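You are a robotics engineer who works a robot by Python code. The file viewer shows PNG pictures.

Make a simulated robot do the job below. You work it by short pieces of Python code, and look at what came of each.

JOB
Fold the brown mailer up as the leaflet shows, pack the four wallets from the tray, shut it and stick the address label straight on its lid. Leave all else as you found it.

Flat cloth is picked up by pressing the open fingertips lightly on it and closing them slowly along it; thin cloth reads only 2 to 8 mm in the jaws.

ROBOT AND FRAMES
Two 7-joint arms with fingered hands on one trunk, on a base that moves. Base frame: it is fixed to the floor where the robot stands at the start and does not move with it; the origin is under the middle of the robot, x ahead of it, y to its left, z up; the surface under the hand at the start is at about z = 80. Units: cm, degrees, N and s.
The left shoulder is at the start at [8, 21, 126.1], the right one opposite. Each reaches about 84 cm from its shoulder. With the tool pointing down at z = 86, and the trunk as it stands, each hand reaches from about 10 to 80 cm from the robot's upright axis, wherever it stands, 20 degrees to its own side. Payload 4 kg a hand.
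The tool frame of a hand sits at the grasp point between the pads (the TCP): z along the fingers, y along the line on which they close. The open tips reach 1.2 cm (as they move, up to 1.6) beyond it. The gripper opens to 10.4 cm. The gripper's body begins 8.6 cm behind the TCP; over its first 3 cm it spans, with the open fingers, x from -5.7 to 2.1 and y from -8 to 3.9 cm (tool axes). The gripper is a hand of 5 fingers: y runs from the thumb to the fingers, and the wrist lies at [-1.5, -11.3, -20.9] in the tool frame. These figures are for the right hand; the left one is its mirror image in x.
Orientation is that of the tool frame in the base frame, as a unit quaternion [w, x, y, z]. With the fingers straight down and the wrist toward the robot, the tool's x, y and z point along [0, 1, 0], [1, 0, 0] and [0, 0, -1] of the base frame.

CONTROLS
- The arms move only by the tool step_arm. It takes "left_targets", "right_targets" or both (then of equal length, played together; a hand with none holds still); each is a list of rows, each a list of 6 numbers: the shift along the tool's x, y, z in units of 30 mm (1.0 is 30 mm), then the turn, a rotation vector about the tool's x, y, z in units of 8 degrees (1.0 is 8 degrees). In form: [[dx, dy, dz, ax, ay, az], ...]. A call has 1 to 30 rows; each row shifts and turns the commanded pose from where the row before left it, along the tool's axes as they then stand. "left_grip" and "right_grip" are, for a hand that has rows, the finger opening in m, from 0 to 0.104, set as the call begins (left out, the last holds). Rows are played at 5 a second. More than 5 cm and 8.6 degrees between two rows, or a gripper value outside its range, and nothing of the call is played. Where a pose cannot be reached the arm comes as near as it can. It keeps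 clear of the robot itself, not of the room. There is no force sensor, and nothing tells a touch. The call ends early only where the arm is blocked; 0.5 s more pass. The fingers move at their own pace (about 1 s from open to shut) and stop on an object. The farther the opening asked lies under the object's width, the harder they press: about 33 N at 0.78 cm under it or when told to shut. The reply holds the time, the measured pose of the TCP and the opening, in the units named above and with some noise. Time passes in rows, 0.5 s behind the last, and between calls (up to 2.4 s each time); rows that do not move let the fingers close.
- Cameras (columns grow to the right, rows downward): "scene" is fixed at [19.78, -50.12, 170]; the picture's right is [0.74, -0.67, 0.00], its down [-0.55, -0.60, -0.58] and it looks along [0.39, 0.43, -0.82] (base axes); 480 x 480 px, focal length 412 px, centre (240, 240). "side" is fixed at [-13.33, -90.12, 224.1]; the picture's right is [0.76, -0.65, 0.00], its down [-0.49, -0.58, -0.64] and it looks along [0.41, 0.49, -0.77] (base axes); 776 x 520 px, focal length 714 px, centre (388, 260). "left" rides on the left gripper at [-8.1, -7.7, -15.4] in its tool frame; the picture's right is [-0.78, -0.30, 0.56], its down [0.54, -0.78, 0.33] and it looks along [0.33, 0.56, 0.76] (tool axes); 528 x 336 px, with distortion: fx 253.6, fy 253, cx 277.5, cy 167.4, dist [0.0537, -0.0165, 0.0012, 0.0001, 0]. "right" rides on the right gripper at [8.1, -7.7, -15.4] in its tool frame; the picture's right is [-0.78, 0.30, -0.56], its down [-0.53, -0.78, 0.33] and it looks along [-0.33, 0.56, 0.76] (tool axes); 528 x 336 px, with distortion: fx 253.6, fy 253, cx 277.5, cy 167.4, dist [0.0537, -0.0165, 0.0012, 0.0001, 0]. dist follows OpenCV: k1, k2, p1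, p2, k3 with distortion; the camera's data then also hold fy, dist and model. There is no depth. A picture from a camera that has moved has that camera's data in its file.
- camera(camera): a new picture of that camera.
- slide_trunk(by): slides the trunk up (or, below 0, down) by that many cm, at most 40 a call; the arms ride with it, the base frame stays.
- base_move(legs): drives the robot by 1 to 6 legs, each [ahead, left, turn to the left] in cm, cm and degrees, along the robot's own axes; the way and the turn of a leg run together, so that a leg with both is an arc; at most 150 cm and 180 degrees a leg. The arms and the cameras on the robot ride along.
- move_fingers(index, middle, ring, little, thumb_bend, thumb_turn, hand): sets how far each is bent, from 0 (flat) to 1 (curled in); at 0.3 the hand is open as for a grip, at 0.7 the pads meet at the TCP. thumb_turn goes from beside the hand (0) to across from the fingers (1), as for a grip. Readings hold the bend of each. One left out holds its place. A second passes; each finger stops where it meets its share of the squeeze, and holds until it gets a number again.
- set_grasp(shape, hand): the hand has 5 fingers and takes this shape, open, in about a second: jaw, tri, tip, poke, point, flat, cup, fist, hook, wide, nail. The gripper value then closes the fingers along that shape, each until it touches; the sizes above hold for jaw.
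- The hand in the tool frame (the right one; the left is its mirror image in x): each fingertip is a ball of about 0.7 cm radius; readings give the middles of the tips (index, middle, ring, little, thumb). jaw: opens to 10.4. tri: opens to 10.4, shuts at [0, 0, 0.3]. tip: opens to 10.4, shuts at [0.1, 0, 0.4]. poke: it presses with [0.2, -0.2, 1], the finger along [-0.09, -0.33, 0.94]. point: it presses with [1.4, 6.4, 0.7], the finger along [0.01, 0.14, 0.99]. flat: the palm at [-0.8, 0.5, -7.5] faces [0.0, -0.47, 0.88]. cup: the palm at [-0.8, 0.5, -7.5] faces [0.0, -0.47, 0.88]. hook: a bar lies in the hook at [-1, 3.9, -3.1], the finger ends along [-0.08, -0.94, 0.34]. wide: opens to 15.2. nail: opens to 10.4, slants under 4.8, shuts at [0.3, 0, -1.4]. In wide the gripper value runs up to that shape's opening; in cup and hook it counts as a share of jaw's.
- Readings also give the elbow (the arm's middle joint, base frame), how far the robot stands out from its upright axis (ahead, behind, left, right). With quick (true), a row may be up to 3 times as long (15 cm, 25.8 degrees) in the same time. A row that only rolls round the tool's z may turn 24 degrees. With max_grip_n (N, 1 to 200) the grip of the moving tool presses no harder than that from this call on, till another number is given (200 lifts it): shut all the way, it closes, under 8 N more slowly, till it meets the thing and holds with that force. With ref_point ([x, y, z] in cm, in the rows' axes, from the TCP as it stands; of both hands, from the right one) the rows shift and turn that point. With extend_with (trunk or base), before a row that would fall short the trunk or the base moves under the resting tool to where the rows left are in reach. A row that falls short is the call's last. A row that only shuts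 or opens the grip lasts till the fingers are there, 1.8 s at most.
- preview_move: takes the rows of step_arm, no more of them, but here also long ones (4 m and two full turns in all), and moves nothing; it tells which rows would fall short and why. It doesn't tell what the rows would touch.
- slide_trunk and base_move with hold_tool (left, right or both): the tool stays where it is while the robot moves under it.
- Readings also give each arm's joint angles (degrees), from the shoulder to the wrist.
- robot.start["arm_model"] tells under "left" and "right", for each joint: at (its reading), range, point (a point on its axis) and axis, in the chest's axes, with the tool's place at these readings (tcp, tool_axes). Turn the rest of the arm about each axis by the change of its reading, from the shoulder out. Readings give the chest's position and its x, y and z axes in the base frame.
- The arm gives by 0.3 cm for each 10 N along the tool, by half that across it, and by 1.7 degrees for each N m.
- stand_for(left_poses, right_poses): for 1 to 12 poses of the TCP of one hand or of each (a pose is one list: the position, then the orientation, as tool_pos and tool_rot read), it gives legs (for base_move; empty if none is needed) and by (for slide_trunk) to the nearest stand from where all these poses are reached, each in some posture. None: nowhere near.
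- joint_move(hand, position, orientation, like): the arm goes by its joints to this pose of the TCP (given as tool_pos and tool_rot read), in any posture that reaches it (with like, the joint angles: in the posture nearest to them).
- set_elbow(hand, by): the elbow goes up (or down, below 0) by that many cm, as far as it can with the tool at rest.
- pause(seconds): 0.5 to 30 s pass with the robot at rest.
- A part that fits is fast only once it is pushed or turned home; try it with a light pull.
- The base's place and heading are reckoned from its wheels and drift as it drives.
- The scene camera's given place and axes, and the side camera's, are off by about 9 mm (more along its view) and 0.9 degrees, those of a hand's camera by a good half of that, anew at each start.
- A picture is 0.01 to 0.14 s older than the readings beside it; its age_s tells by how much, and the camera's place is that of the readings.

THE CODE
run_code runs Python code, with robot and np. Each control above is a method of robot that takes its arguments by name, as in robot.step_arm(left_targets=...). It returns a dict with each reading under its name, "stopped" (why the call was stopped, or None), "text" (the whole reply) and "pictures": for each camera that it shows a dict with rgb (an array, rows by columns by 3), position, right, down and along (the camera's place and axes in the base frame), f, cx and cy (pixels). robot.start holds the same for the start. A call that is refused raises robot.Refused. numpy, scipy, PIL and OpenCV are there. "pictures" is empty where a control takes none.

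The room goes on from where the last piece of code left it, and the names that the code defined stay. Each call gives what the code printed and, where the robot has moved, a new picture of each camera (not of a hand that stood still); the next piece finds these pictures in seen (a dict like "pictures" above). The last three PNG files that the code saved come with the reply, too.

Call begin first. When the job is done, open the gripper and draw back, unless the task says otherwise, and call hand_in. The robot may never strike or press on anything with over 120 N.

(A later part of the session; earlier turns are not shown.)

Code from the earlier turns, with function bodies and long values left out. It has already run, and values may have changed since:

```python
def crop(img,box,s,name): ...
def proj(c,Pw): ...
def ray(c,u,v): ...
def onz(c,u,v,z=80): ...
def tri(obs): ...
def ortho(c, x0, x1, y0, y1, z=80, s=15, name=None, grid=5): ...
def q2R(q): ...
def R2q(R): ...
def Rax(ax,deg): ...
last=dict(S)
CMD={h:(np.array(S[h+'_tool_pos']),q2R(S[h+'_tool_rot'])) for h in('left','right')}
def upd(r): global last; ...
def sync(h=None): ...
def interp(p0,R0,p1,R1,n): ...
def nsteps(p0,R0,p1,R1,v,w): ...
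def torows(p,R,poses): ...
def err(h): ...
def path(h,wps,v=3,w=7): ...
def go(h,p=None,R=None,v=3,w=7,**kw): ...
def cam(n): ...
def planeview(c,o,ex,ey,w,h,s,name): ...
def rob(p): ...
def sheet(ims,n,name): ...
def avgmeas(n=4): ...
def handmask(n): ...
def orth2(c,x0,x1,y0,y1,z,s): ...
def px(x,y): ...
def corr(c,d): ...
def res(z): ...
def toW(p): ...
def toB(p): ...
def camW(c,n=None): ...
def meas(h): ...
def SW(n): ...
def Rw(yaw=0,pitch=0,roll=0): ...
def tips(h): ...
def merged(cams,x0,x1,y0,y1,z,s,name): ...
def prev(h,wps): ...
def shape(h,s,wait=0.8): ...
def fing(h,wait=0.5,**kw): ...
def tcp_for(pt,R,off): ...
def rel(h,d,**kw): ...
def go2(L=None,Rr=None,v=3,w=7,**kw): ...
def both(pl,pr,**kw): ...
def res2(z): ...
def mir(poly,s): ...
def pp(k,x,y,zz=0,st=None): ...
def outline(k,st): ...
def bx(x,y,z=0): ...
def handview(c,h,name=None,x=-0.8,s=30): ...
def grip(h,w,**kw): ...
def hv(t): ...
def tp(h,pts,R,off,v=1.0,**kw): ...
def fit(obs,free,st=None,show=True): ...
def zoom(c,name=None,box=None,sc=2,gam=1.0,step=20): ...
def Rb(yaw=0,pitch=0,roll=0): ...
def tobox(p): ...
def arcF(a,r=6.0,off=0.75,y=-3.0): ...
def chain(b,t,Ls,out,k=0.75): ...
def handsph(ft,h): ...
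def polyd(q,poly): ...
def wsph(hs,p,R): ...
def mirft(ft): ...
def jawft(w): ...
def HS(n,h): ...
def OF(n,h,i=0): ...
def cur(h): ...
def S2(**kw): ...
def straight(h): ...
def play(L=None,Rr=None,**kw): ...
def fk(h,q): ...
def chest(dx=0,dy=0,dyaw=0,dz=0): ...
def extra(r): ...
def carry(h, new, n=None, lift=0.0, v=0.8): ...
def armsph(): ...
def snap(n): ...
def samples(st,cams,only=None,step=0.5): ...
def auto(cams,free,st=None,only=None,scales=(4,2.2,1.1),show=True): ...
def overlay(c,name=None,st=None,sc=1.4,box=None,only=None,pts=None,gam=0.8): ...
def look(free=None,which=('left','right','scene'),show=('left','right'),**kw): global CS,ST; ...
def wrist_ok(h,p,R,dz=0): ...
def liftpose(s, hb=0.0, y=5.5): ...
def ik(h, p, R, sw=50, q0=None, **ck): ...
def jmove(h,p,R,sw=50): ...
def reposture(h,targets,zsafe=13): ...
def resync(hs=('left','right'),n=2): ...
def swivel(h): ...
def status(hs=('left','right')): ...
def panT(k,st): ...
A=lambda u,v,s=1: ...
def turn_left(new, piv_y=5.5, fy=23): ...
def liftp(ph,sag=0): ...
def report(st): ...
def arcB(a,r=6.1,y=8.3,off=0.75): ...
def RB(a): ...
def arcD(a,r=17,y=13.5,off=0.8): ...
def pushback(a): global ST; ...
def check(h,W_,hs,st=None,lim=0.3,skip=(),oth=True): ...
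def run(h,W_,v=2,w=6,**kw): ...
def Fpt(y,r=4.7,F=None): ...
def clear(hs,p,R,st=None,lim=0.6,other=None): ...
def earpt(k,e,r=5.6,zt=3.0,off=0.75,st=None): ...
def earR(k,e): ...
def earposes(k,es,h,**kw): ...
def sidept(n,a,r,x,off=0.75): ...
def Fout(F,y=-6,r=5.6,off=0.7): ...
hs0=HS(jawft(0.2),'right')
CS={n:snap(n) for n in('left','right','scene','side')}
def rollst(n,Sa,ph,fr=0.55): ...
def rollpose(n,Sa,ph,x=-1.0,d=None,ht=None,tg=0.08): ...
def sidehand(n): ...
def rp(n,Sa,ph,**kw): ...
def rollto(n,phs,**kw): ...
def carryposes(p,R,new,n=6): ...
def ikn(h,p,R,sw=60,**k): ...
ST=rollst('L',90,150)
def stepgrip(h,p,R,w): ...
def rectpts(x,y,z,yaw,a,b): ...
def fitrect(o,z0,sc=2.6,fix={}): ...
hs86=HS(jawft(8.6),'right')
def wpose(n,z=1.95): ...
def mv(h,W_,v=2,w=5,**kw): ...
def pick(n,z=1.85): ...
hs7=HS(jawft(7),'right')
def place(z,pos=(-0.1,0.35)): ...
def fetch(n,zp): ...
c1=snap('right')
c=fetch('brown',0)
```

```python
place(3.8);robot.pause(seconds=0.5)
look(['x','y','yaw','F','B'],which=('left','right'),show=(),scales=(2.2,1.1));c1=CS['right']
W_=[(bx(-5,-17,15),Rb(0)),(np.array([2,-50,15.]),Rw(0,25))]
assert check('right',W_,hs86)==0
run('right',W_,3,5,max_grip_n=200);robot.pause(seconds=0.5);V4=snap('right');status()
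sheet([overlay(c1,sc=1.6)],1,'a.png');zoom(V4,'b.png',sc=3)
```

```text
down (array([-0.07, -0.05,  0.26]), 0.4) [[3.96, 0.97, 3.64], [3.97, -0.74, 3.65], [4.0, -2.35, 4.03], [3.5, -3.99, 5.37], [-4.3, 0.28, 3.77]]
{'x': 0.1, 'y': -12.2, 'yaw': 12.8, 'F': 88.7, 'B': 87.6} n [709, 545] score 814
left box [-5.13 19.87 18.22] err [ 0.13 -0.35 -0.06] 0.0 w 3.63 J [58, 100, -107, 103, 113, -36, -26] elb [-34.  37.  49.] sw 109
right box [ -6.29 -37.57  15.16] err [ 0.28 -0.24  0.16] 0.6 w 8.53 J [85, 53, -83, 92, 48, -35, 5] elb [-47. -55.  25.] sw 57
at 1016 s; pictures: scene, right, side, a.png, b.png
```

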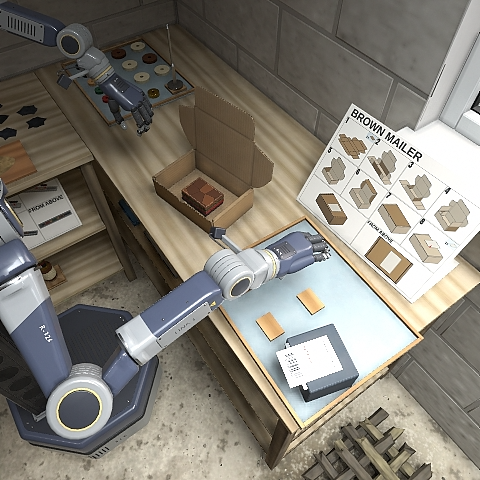

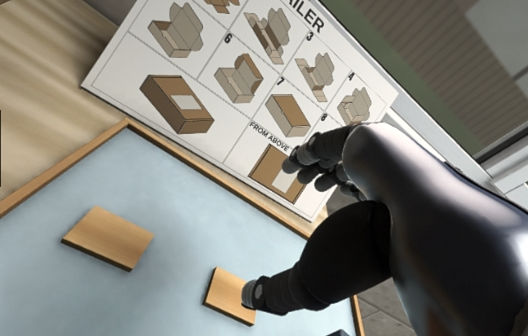

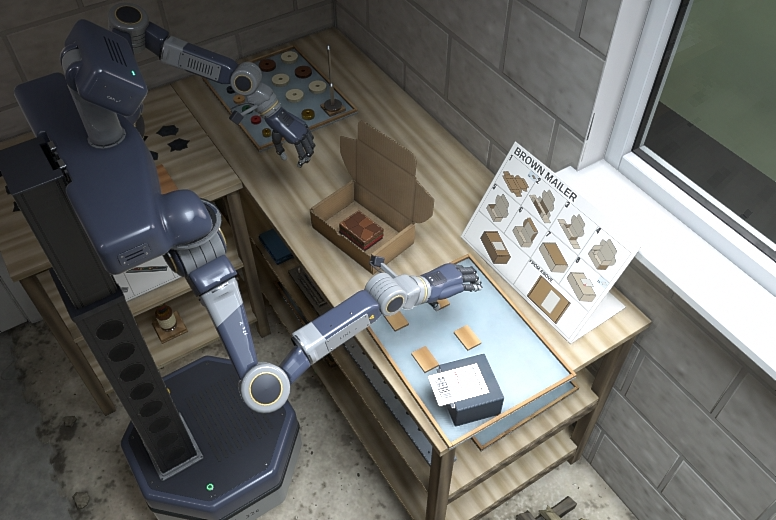

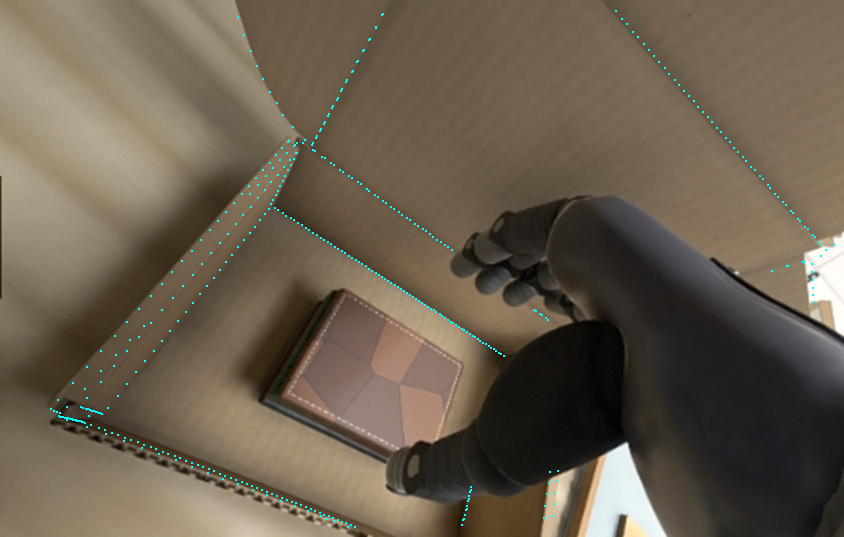

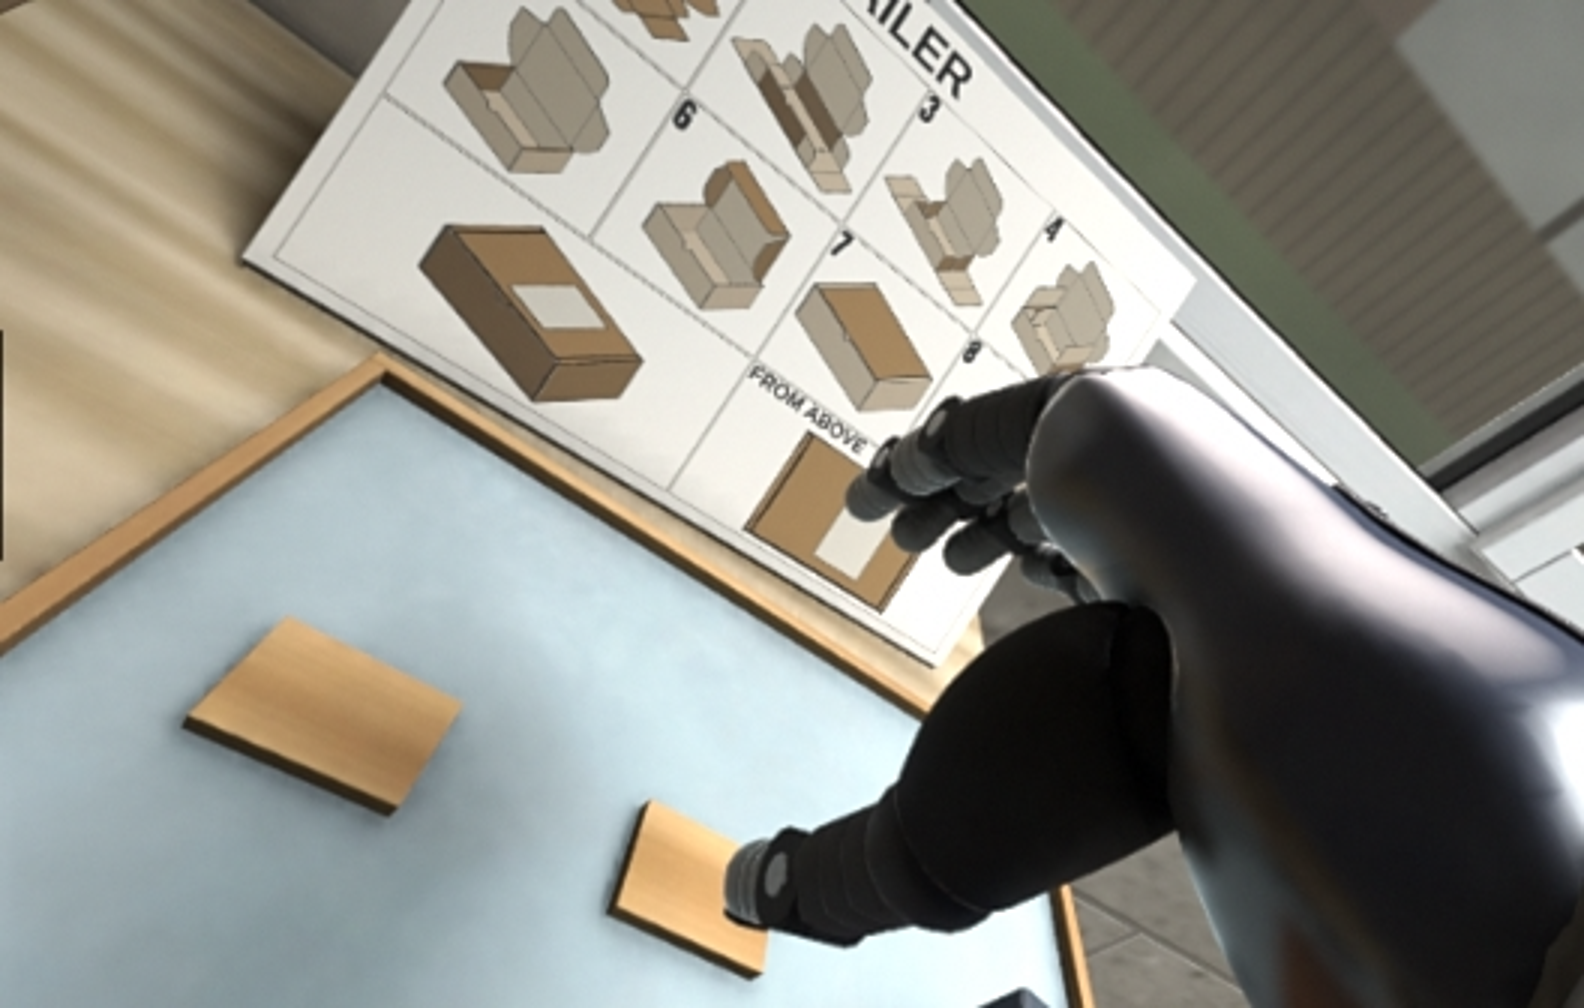

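```python
def tuckpose(th,T,y=-1.5,d=5.2,lead=0,B=None,yaw=0):
    st=S2(lid=th,T=T,B=B or ST['B']);R=Rb(yaw,st['B']-90+th+T+lead)
    return pp('T',29.95+d,y,0,st)-R[:,2]*0.35,R,st
LW=(bx(-2.5,11.35,4.3),Rb(-90))
hs1L=HS(jawft(0.8),'left')
print(clear(hs1L,*LW,ST,1.0))
for th,T,ld in((0,0,0),(3,20,10),(0,45,5),(-3,75,0),(-5,105,-5)):
    p,R,st=tuckpose(th,T,lead=ld);print(th,T,np.round(tobox(p),1),clear(hs0,p,R,st,1.0,other=(hs1L,*LW)),ikn('right',p,R,45),ikn('right',p,R,15))
W_=[(np.array([-6,-35,30.]),Rb(0,10)),(tuckpose(0,0)[0]+[0,0,5],tuckpose(0,0)[1])]+[tuckpose(*a)[:2] for a in((0,0),(0,30),(0,60),(-3,80),(-5,100))]
print(prev('right',W_))
```

```text
['eFL:mid3 0.2', 'eBL:lit3 0.6', 'SL:th3 -0.1', 'rL:th2 0.1', 'IL:mid3 0.1']
0 0 [ 8.8 -1.5 27.9] ['T:th3 -0.0'] ([4, 75, -46, 62, 36, -87, 27], 0.0, [-19.0, -34.0, 34.0]) ([-9, 67, -16, 62, 10, -93, 13], 0.0, [-21.0, -27.0, 30.0])
3 20 [ 5.8 -1.5 27.6] ['T:th3 -0.0'] ([22, 54, -61, 98, 7, -67, 43], 0.0, [-26.0, -41.0, 25.0]) ([-2, 38, -25, 98, -4, -68, 19], 0.0, [-30.0, -31.0, 18.0])
0 45 [ 4.8 -1.5 26.4] ['T:th3 -0.0'] ([32, 44, -76, 103, -21, -51, 60], 0.0, [-31.0, -44.0, 21.0]) ([9, 24, -37, 103, -19, -43, 30], 0.0, [-37.0, -34.0, 15.0])
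-3 75 [ 4.2 -1.5 24.3] ['T:th3 -0.0'] ([41, 35, -92, 93, 102, 43, -73], 0.0, [-35.0, -44.0, 19.0]) ([29, 14, -59, 93, 82, 21, -75], 0.0, [-42.0, -36.0, 14.0])
-5 105 [ 4.4 -1.5 21.6] ['T:th3 -0.0'] ([28, 31, -84, 65, 59, 65, -34], 0.0, [-35.0, -40.0, 17.0]) ([10, 16, -42, 65, 27, 54, -21], 0.0, [-40.0, -34.0, 14.0])
every row is in reach
at 1016 s; pictures: scene, side
```

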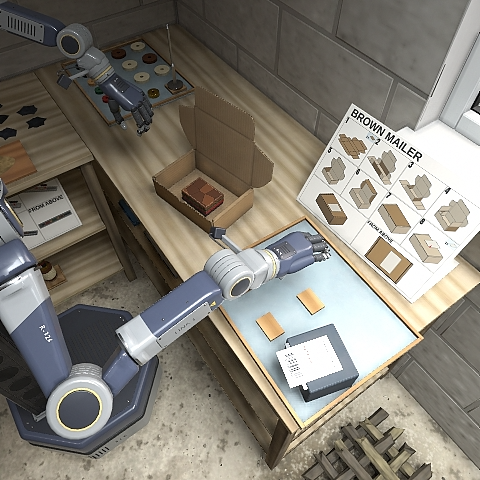

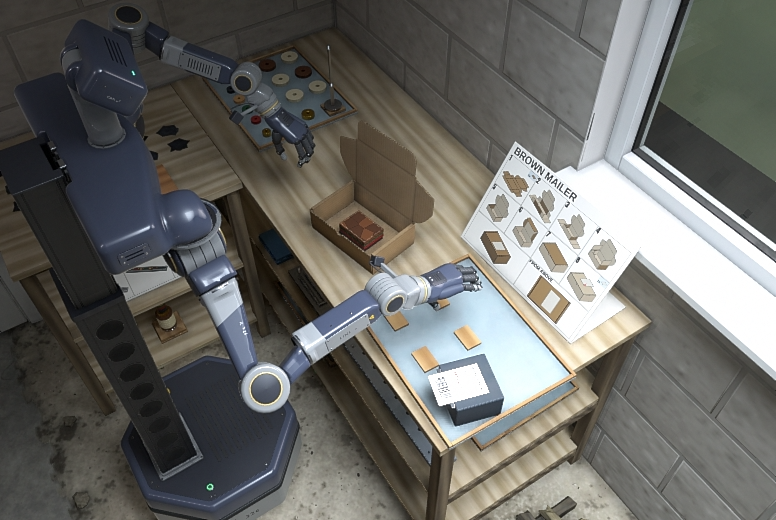

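```python
def tuckpose(th,T,y=-1.5,d=5.2,lead=0,B=None,tw=-10):
    st=S2(lid=th,T=T,B=B or ST['B']);R=Rb(0,st['B']-90+th+T+lead)@Rax('z',tw)
    return pp('T',29.95+d,y,0,st)-R[:,2]*0.35,R,st
print(np.round(tuckpose(0,0)[1]-Rb(10,ST['B']-90),2))
hs35L=HS(jawft(3.5),'left');hs35=HS(jawft(3.5),'right')
LW=(bx(-2.5,11.35,4.4),Rb(-94))
W_=[(LW[0]+[0,0,8],LW[1]),(LW[0]+[0,0,1.5],LW[1])];assert check('left',W_,hs35L,lim=0.2)==0
run('left',W_,2,5);resync(['left']);go('left',*LW,v=1);grip('left',0);robot.pause(seconds=0.5);rel('left',[0,0,-0.45],v=0.3);status(['left'])
grip('right',3.5)
p,R,_=tuckpose(0,0)
W_=[(np.array([-4,-34,31.]),Rb(5,10)),(p+[-0.5,0,5],R)];assert check('right',W_,hs35)==0
run('right',W_,2.5,5);robot.pause(seconds=0.5);resync(['right']);status()
look(['x','y','yaw','B','lid','T'],which=('left','right','scene'),scales=(4,2.2,1.1),show=('right','scene'))
```

```text
[[ 0.   -0.   -0.  ]
 [ 0.    0.    0.01]
 [ 0.01  0.   -0.  ]]
left box [-2.6  11.24  4.31] err [-0.07 -0.13  0.36] 0.4 w 0.18 J [34, 74, -107, 71, 114, -45, -61] elb [-26.  29.  36.] sw 94
left box [-2.58 11.31  4.17] err [-0.07 -0.06  0.22] 0.2 w 0.14 J [34, 73, -107, 71, 113, -45, -61] elb [-26.  29.  36.] sw 94
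right box [ 8.39 -1.63 33.04] err [0. 0. 0.] 0.0 w 3.46 J [14, 94, -72, 61, 71, -76, 24] elb [-18. -40.  45.] sw 76
{'x': 0.29, 'y': -12.25, 'yaw': 14.0, 'B': 87.6, 'lid': -0.9, 'T': -1.8} n [569, 681, 528] score 936
at 1033 s; pictures: scene, right, left, side, a.png
```

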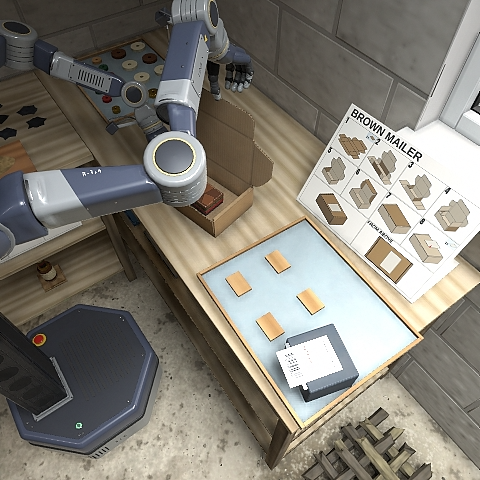

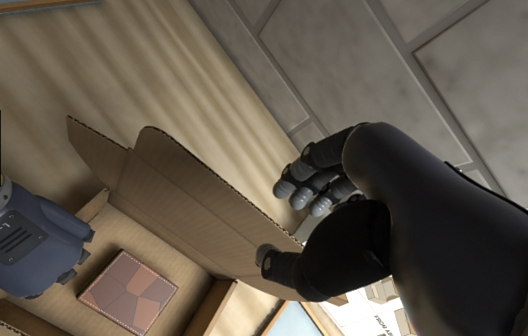

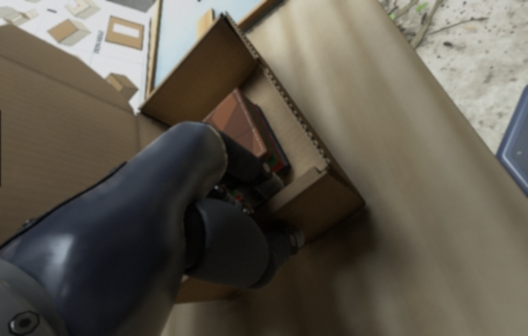

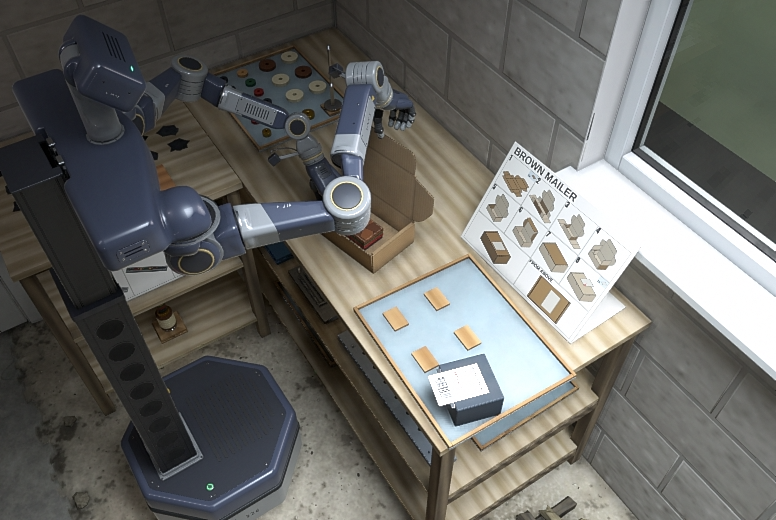

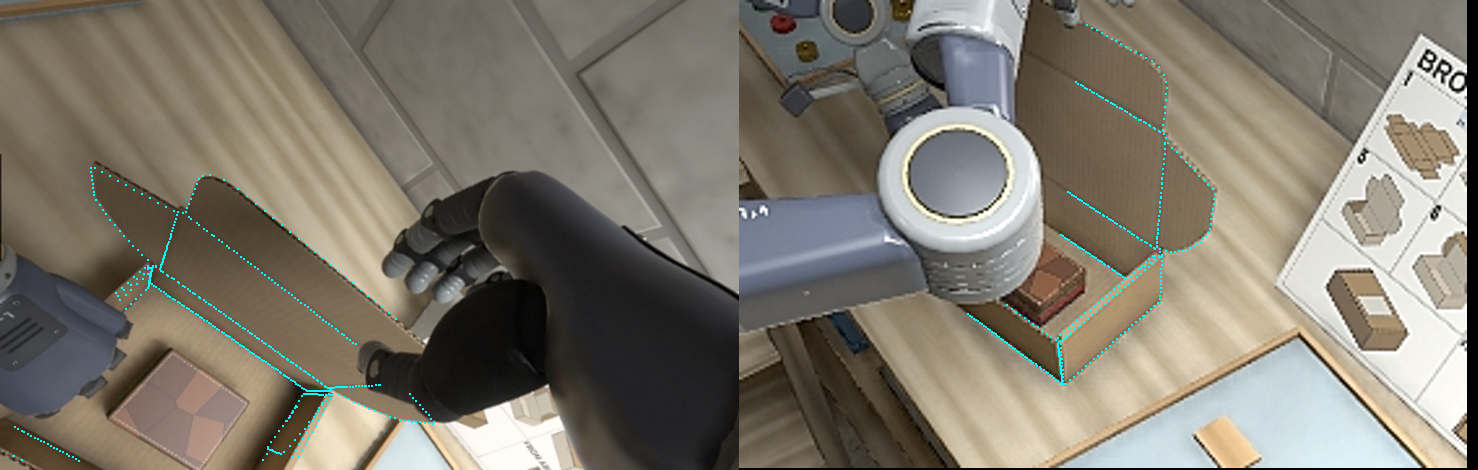

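```python
print(np.round(tobox(tips('left')),2).tolist())
upd(robot.set_elbow(hand='right',by=-10));resync(['right']);status(['right'])
seqT=[(0,0,0),(2,3,8),(4,8,14),(4,15,15),(3,22,14),(2,30,10),(0,38,8),(0,45,5),(0,52,4),(-1,60,2),(-2,68,0),(-3,76,0),(-3,84,-1),(-4,92,-2),(-4,100,-4),(-4,105,-5)]
TP=[tuckpose(th,T,lead=ld)[:2] for th,T,ld in seqT]
t=prev('right',TP);print(t);assert 'every' in t
run('right',TP[:1],1.2);grip('right',0,max_grip_n=18);upd(robot.pause(seconds=0.6));status(['right']);print(np.round(tobox(tips('right')),2).tolist())
run('right',TP[1:5],0.5,3);status()
ST.update(lid=3,T=22);look(['B','lid','T'],which=('right','scene','side'),scales=(6,4,2.2,1.1),show=('right','side'))
```

```text
[[-3.27, 10.89, 3.73], [-1.67, 10.85, 3.75], [0.23, 10.79, 4.19], [1.59, 10.73, 5.32], [-2.49, 12.65, 3.98]]
right box [ 8.18 -1.52 33.11] err [0.   0.   0.01] 0.0 w 3.46 J [1, 77, -33, 61, 34, -93, 12] elb [-18. -32.  36.] sw 33
every row is in reach
right box [ 8.94 -1.58 27.81] err [ 0.14 -0.05 -0.11] 0.3 w 0.0 J [2, 70, -35, 62, 33, -87, 10] elb [-20. -33.  33.] sw 33
[[9.14, -0.62, 27.45], [9.16, -2.58, 27.62], [9.46, -4.3, 27.72], [9.86, -5.69, 29.01], [7.83, -1.52, 27.54]]
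left box [-2.49 11.39  4.41] err [-0.03 -0.11  0.46] 0.3 w 0.12 J [34, 73, -107, 71, 113, -45, -62] elb [-26.  29.  36.] sw 94
right box [ 5.51 -1.59 27.69] err [-0.06 -0.1   0.23] 0.4 w 0.0 J [15, 37, -42, 100, 7, -56, 13] elb [-31. -37.  19.] sw 24
{'B': 87.3, 'lid': 7.8, 'T': 12.8} n [274, 745, 708] score 605
at 1043 s; pictures: scene, right, side, a.png
```

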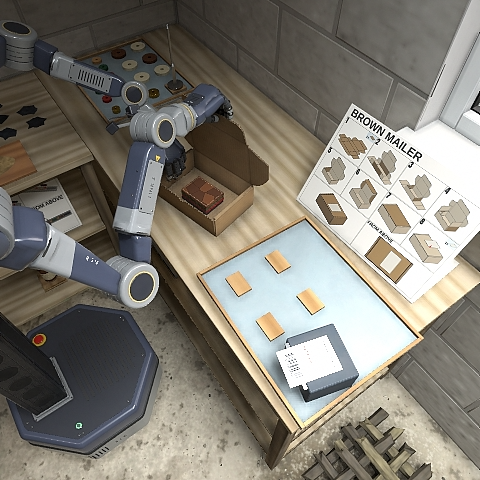

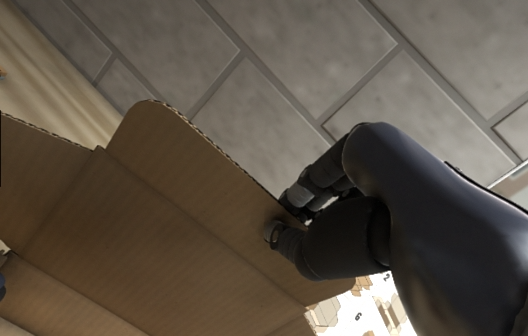

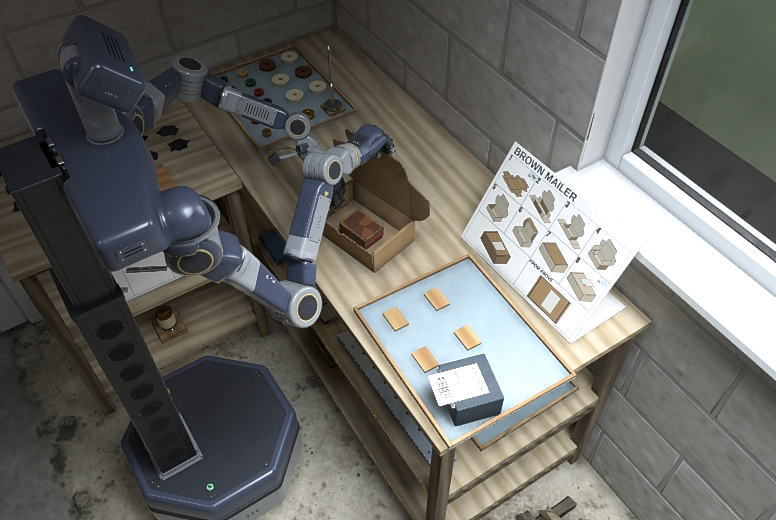

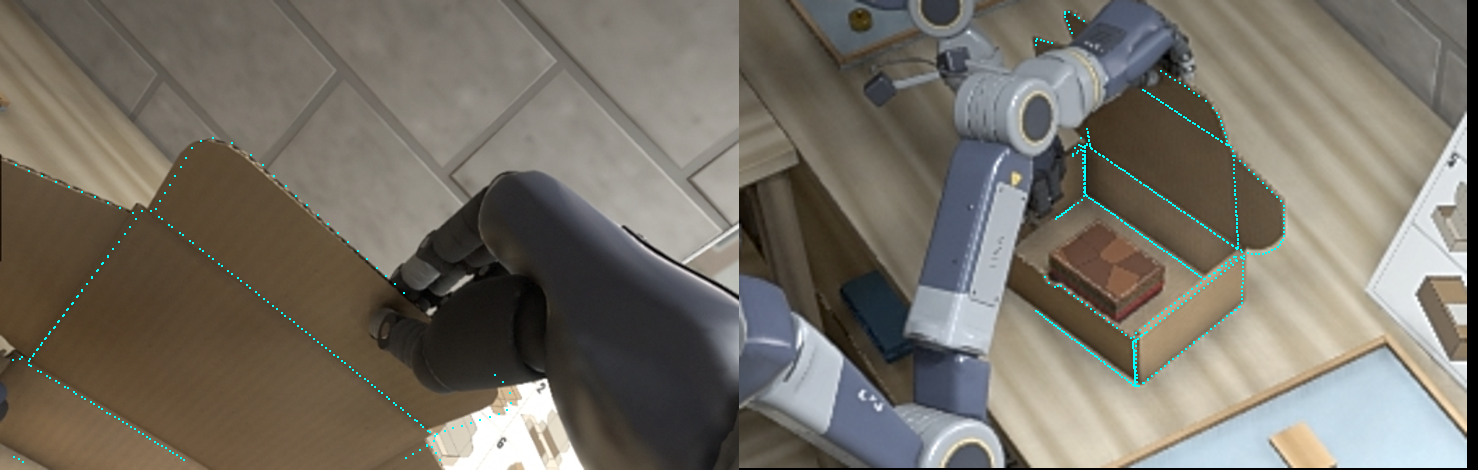

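```python
run('right',TP[5:8],0.4,3);status()
ST.update(lid=0,T=45);look(['B','lid','T'],which=('right','scene','side'),scales=(6,4,2.2,1.1),show=());im1=overlay(CS['right'],sc=1.3)
t=prev('right',TP[8:]);assert 'every' in t,t
if ST['T']>30:
    run('right',TP[8:11],0.4,3);status()
    ST.update(lid=-2,T=68);look(['B','lid','T'],which=('right','scene','side'),scales=(6,4,2.2,1.1),show=())
sheet([im1,overlay(CS['right'],sc=1.3)],2,'a.png')
```

```text
left box [-2.52 11.4   4.41] err [-0.06 -0.11  0.46] 0.3 w 0.12 J [34, 73, -107, 70, 113, -45, -62] elb [-26.  29.  36.] sw 94
right box [ 4.52 -1.65 27.07] err [-0.24 -0.21  0.64] 0.7 w 0.0 J [18, 25, -43, 103, -2, -38, 11] elb [-37. -36.  16.] sw 18
{'B': 93.6, 'lid': -2.4, 'T': 35.0} n [208, 719, 678] score 518
left box [-2.52 11.4   4.41] err [-0.06 -0.11  0.46] 0.3 w 0.12 J [34, 73, -107, 70, 113, -45, -62] elb [-26.  29.  36.] sw 94
right box [ 3.97 -1.49 25.35] err [-0.16 -0.03  0.54] 0.6 w 0.0 J [14, 11, -35, 98, -20, -7, 16] elb [-43. -33.  14.] sw 7
{'B': 87.3, 'lid': 0.5, 'T': 61.6} n [200, 631, 626] score 523
at 1046 s; pictures: scene, right, side, a.png
```

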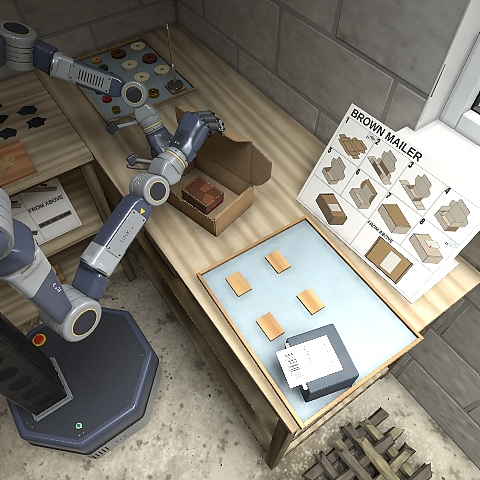

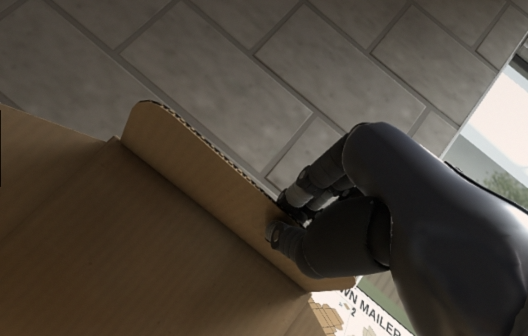

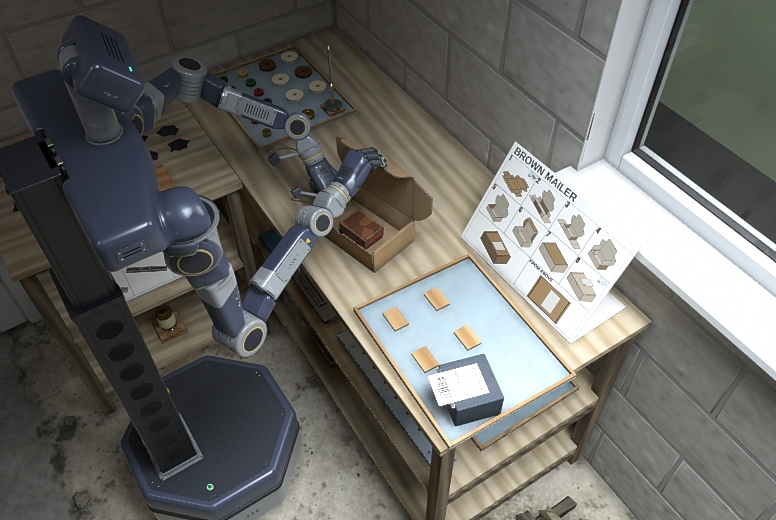

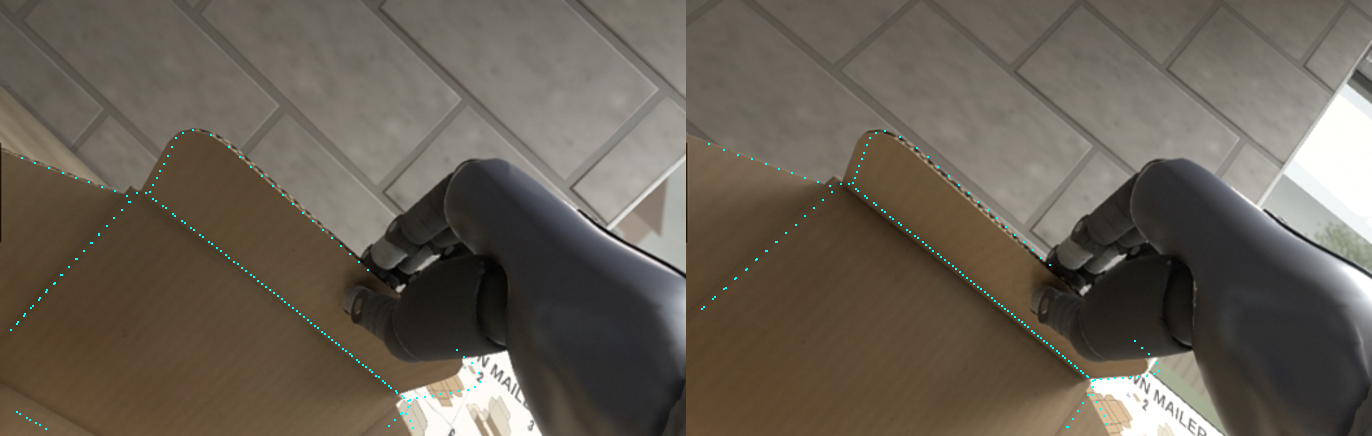

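```python
t=prev('right',TP[11:]);assert 'every' in t,t
run('right',TP[11:14],0.4,3);status(['right'])
run('right',TP[14:],0.4,3);status()
ST.update(lid=-3,T=102,B=87);look(['B','lid','T'],which=('right','scene','side','left'),scales=(6,4,2.2,1.1),show=('right','scene'))
```

```text
right box [ 3.75 -1.45 23.19] err [-0.35 -0.03  0.46] 0.6 w 0.0 J [-32, 9, 18, 78, -12, 34, -1] elb [-45. -29.  14.] sw -4
left box [-2.52 11.43  4.4 ] err [-0.07 -0.08  0.45] 0.2 w 0.14 J [34, 73, -107, 70, 113, -45, -62] elb [-26.  29.  36.] sw 94
right box [ 3.87 -1.32 21.83] err [-0.3   0.11  0.34] 0.7 w 0.0 J [-30, 14, 19, 64, -12, 54, -3] elb [-43. -28.  14.] sw -6
{'B': 86.7, 'lid': -1.8, 'T': 104.0} n [190, 637, 656, 546] score 690
at 1049 s; pictures: scene, right, side, a.png
```

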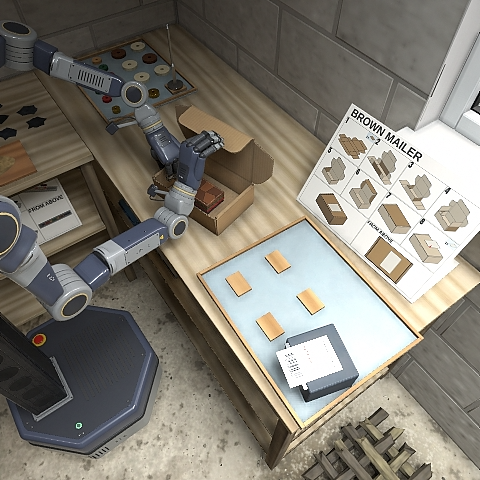

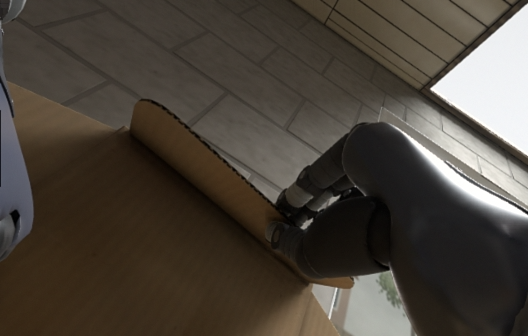

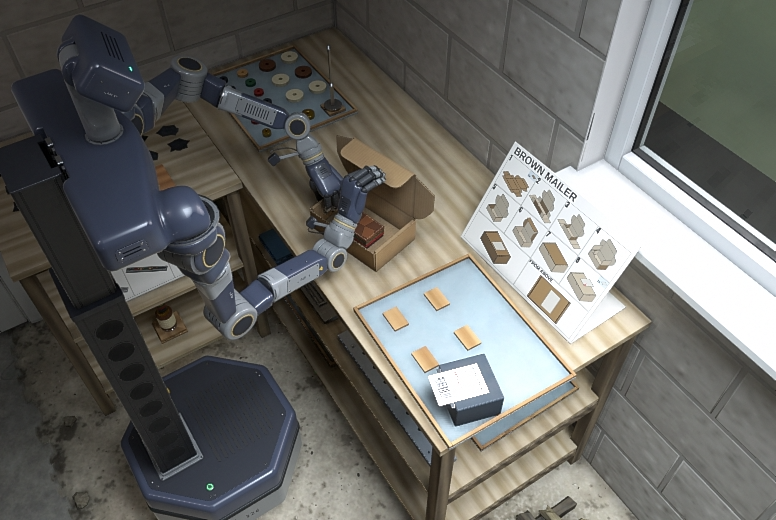

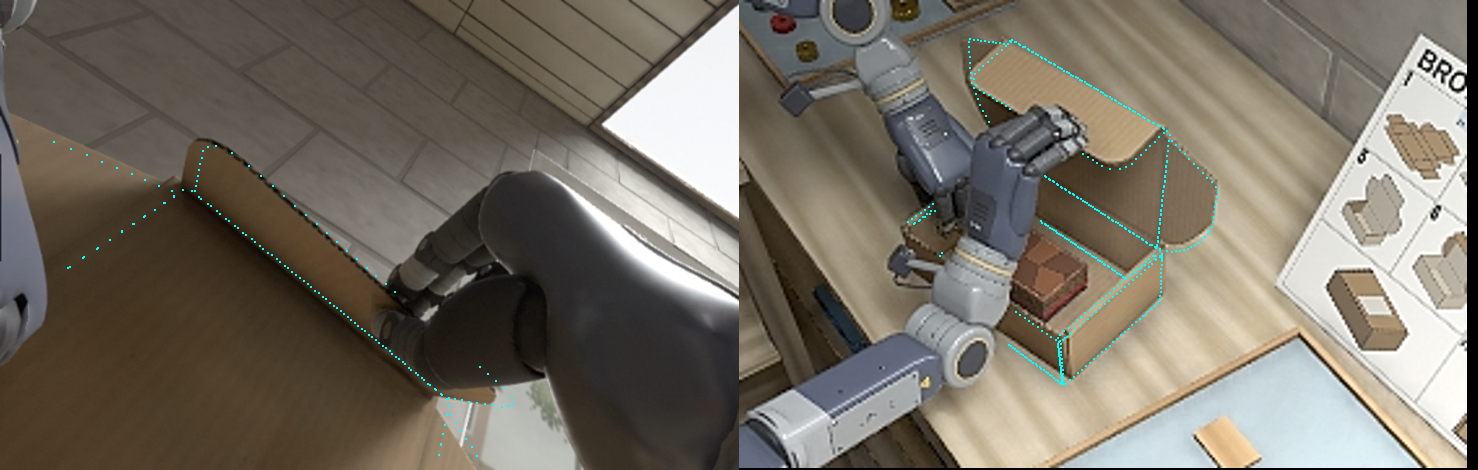

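```python
run('right',TP[14:9:-1],0.5,4);grip('right',4.0,max_grip_n=200);robot.pause(seconds=0.6)
p,R=CMD['right'];mv('right',[(p-R[:,2]*6,R)],1.5);status(['right'])
ST.update(lid=0,T=67,B=87);look(['x','y','yaw','B','lid','T'],which=('right','scene','side','left'),scales=(6,4,2.2,1.1),show=('right','scene'))
```

```text
right box [-1.26 -1.61 27.56] err [-0.   -0.11  0.08] 0.1 w 3.93 J [33, 4, -52, 112, -4, -14, -2] elb [-47. -33.  13.] sw 4
{'x': 0.71, 'y': -12.02, 'yaw': 16.2, 'B': 88.4, 'lid': -1.1, 'T': 67.7} n [191, 778, 754, 561] score 1040
at 1056 s; pictures: scene, right, side, a.png
```

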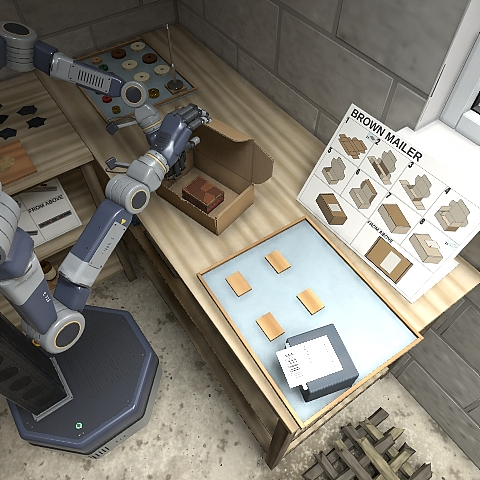

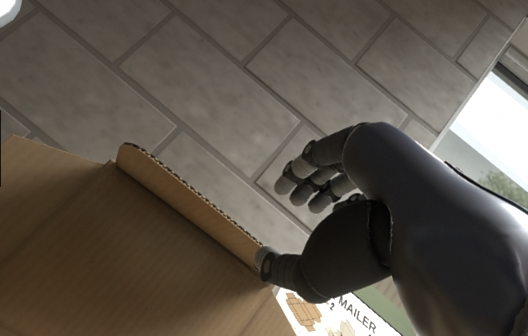

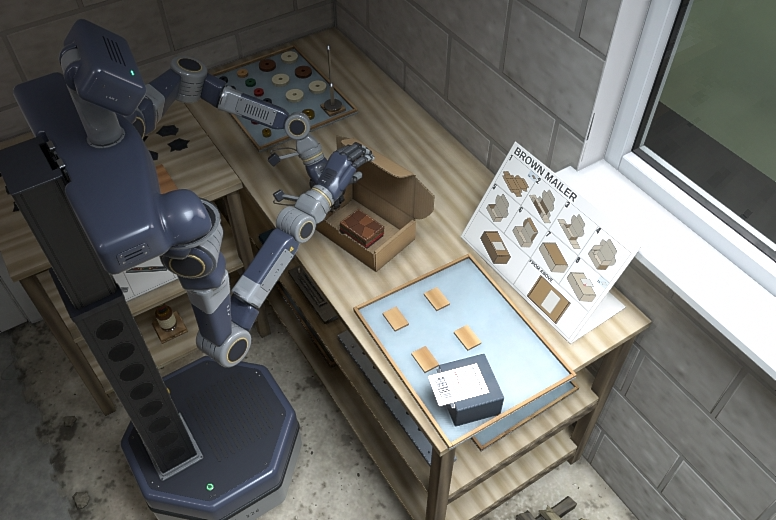

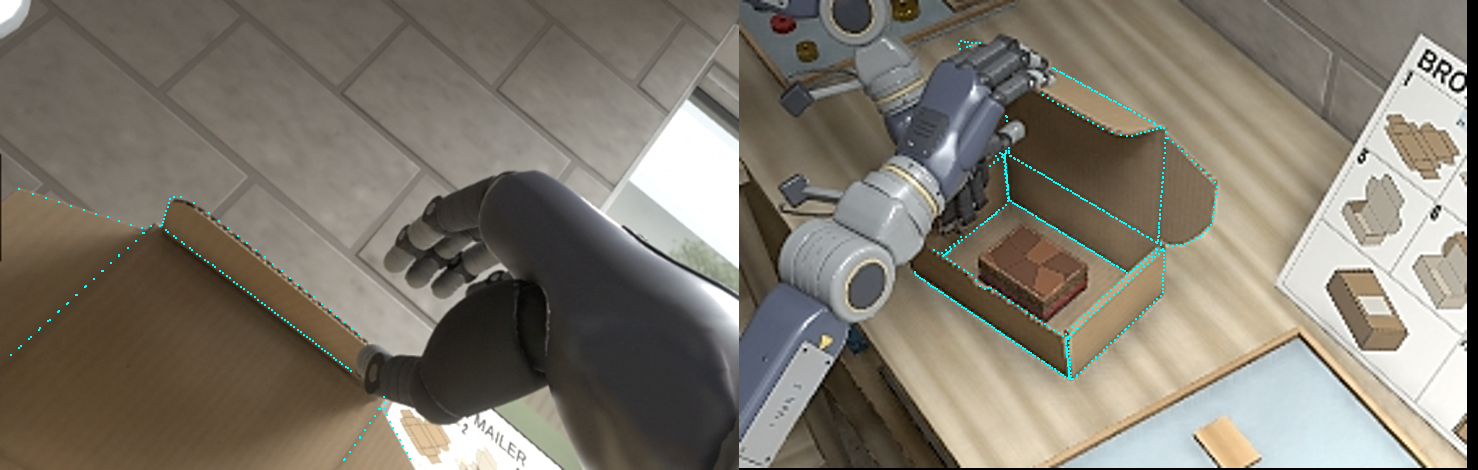

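```python
grip('left',3.5);robot.pause(seconds=0.6);resync(['left'])
W_=[(CMD['left'][0]+[0,0,8],CMD['left'][1]),(np.array([-14,22,20.]),Rw(-55))];assert check('left',W_,hs35L,lim=-0.3)==0
run('left',W_,2,5)
W_=[(bx(-4,-5,26),Rb(10,35))];assert check('right',W_,hs35)==0
run('right',W_,2,5);r=upd(robot.set_elbow(hand='right',by=14));print(extra(r));resync(['right']);status()
look(['x','y','yaw','B','F'],which=('right','scene','left'),scales=(4,2.2,1.1),show=('right','left'))
W_=[(bx(-8.0,0.5,13),Rb(11,0))];print(check('right',W_,hs35))
```

```text
[]
left box [-4.61 36.8  19.92] err [-0.    0.03 -0.08] 0.3 w 3.56 J [85, 94, -98, 99, 123, -56, -54] elb [-48.  40.  46.] sw 99
right box [-4.02 -5.   26.06] err [0. 0. 0.] 0.0 w 3.93 J [58, 62, -89, 118, 19, -44, 48] elb [-34. -55.  29.] sw 66
{'x': 0.69, 'y': -11.88, 'yaw': 15.8, 'B': 88.1, 'F': 86.8} n [587, 677, 822] score 1163
0
at 1068 s; pictures: scene, right, left, side, a.png
```

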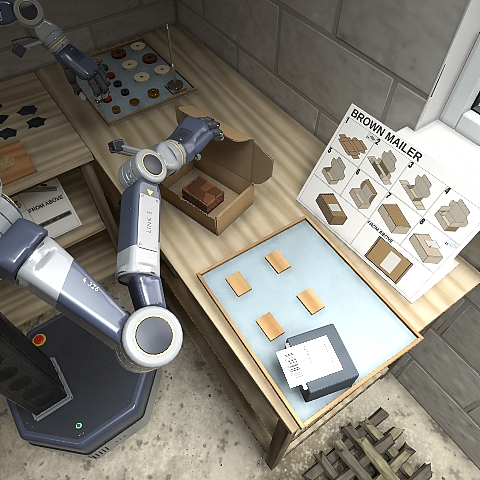

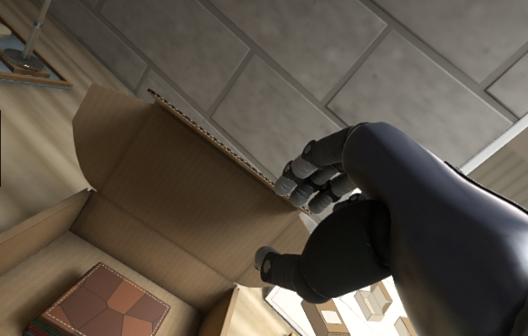

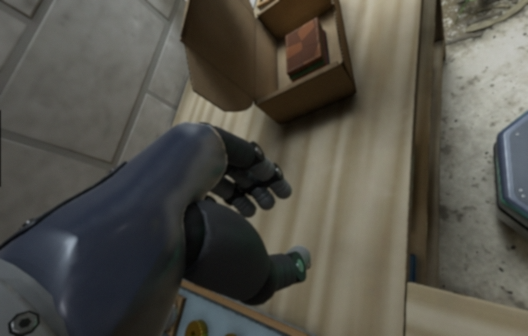

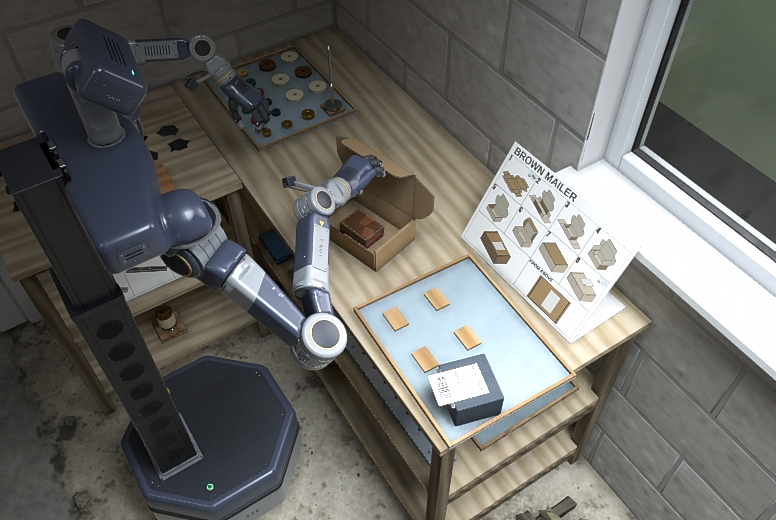

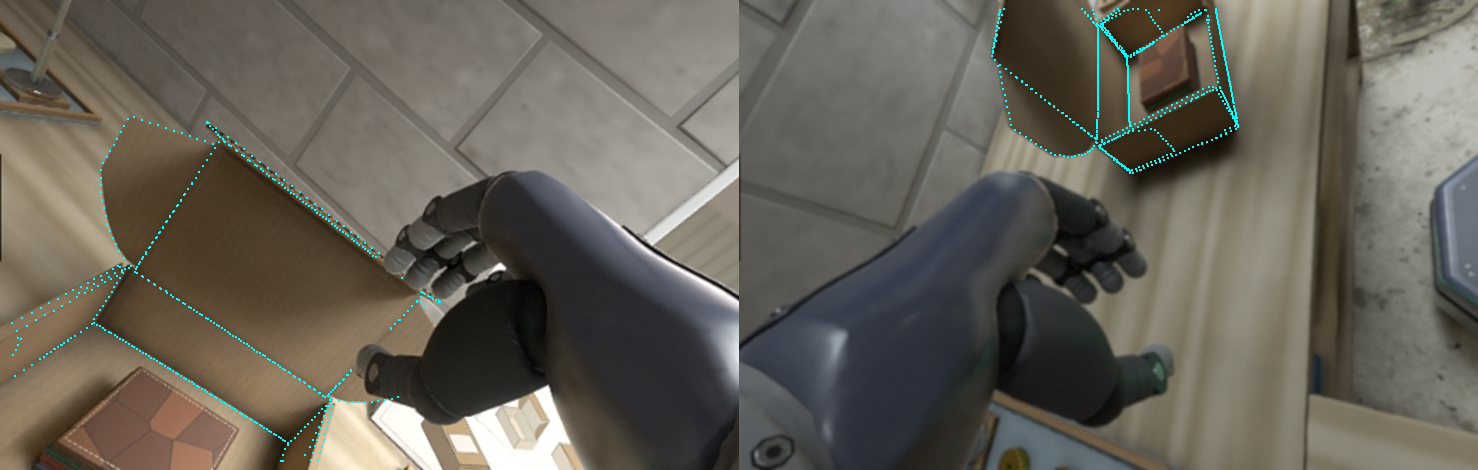

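```python
grip('right',2.6)
run('right',W_,2.5,5);resync(['right'])
go('right',Fpt(0.5,5.3,87),Rb(11),v=1.5);grip('right',0);robot.pause(seconds=0.5);status(['right'])
cp=carryposes(*CMD['right'],[-8.5,-5.5,5],5);t=prev('right',cp);assert 'every' in t,t
carry('right',[-8.5,-5.5,5],lift=0.3,v=0.6)
grip('right',2.6);robot.pause(seconds=0.5);rel('right',[0,0,7],v=2)
look(['x','y','yaw','F','B'],which=('left','right','scene'),show=('left','right'),scales=(8,4,2.2,1.1));status()
```

```text
right box [-7.84  0.54  5.27] err [ 0.07  0.06 -0.11] 0.2 w 0.0 J [37, 60, -101, 98, 31, -57, 49] elb [-27. -48.  28.] sw 72
{'x': -8.48, 'y': -5.75, 'yaw': -0.3, 'F': 87.0, 'B': 87.2} n [750, 615, 715] score 1131
left box [-5.61 27.83 19.94] err [ 0.03  0.11 -0.06] 0.4 w 3.56 J [85, 94, -99, 99, 123, -56, -54] elb [-48.  41.  45.] sw 99
right box [-7.87 -0.19 12.44] err [ 0.09 -0.21  0.06] 0.3 w 2.46 J [16, 54, -89, 112, 20, -93, 72] elb [-24. -39.  26.] sw 59
at 1085 s; pictures: scene, right, side, a.png
```

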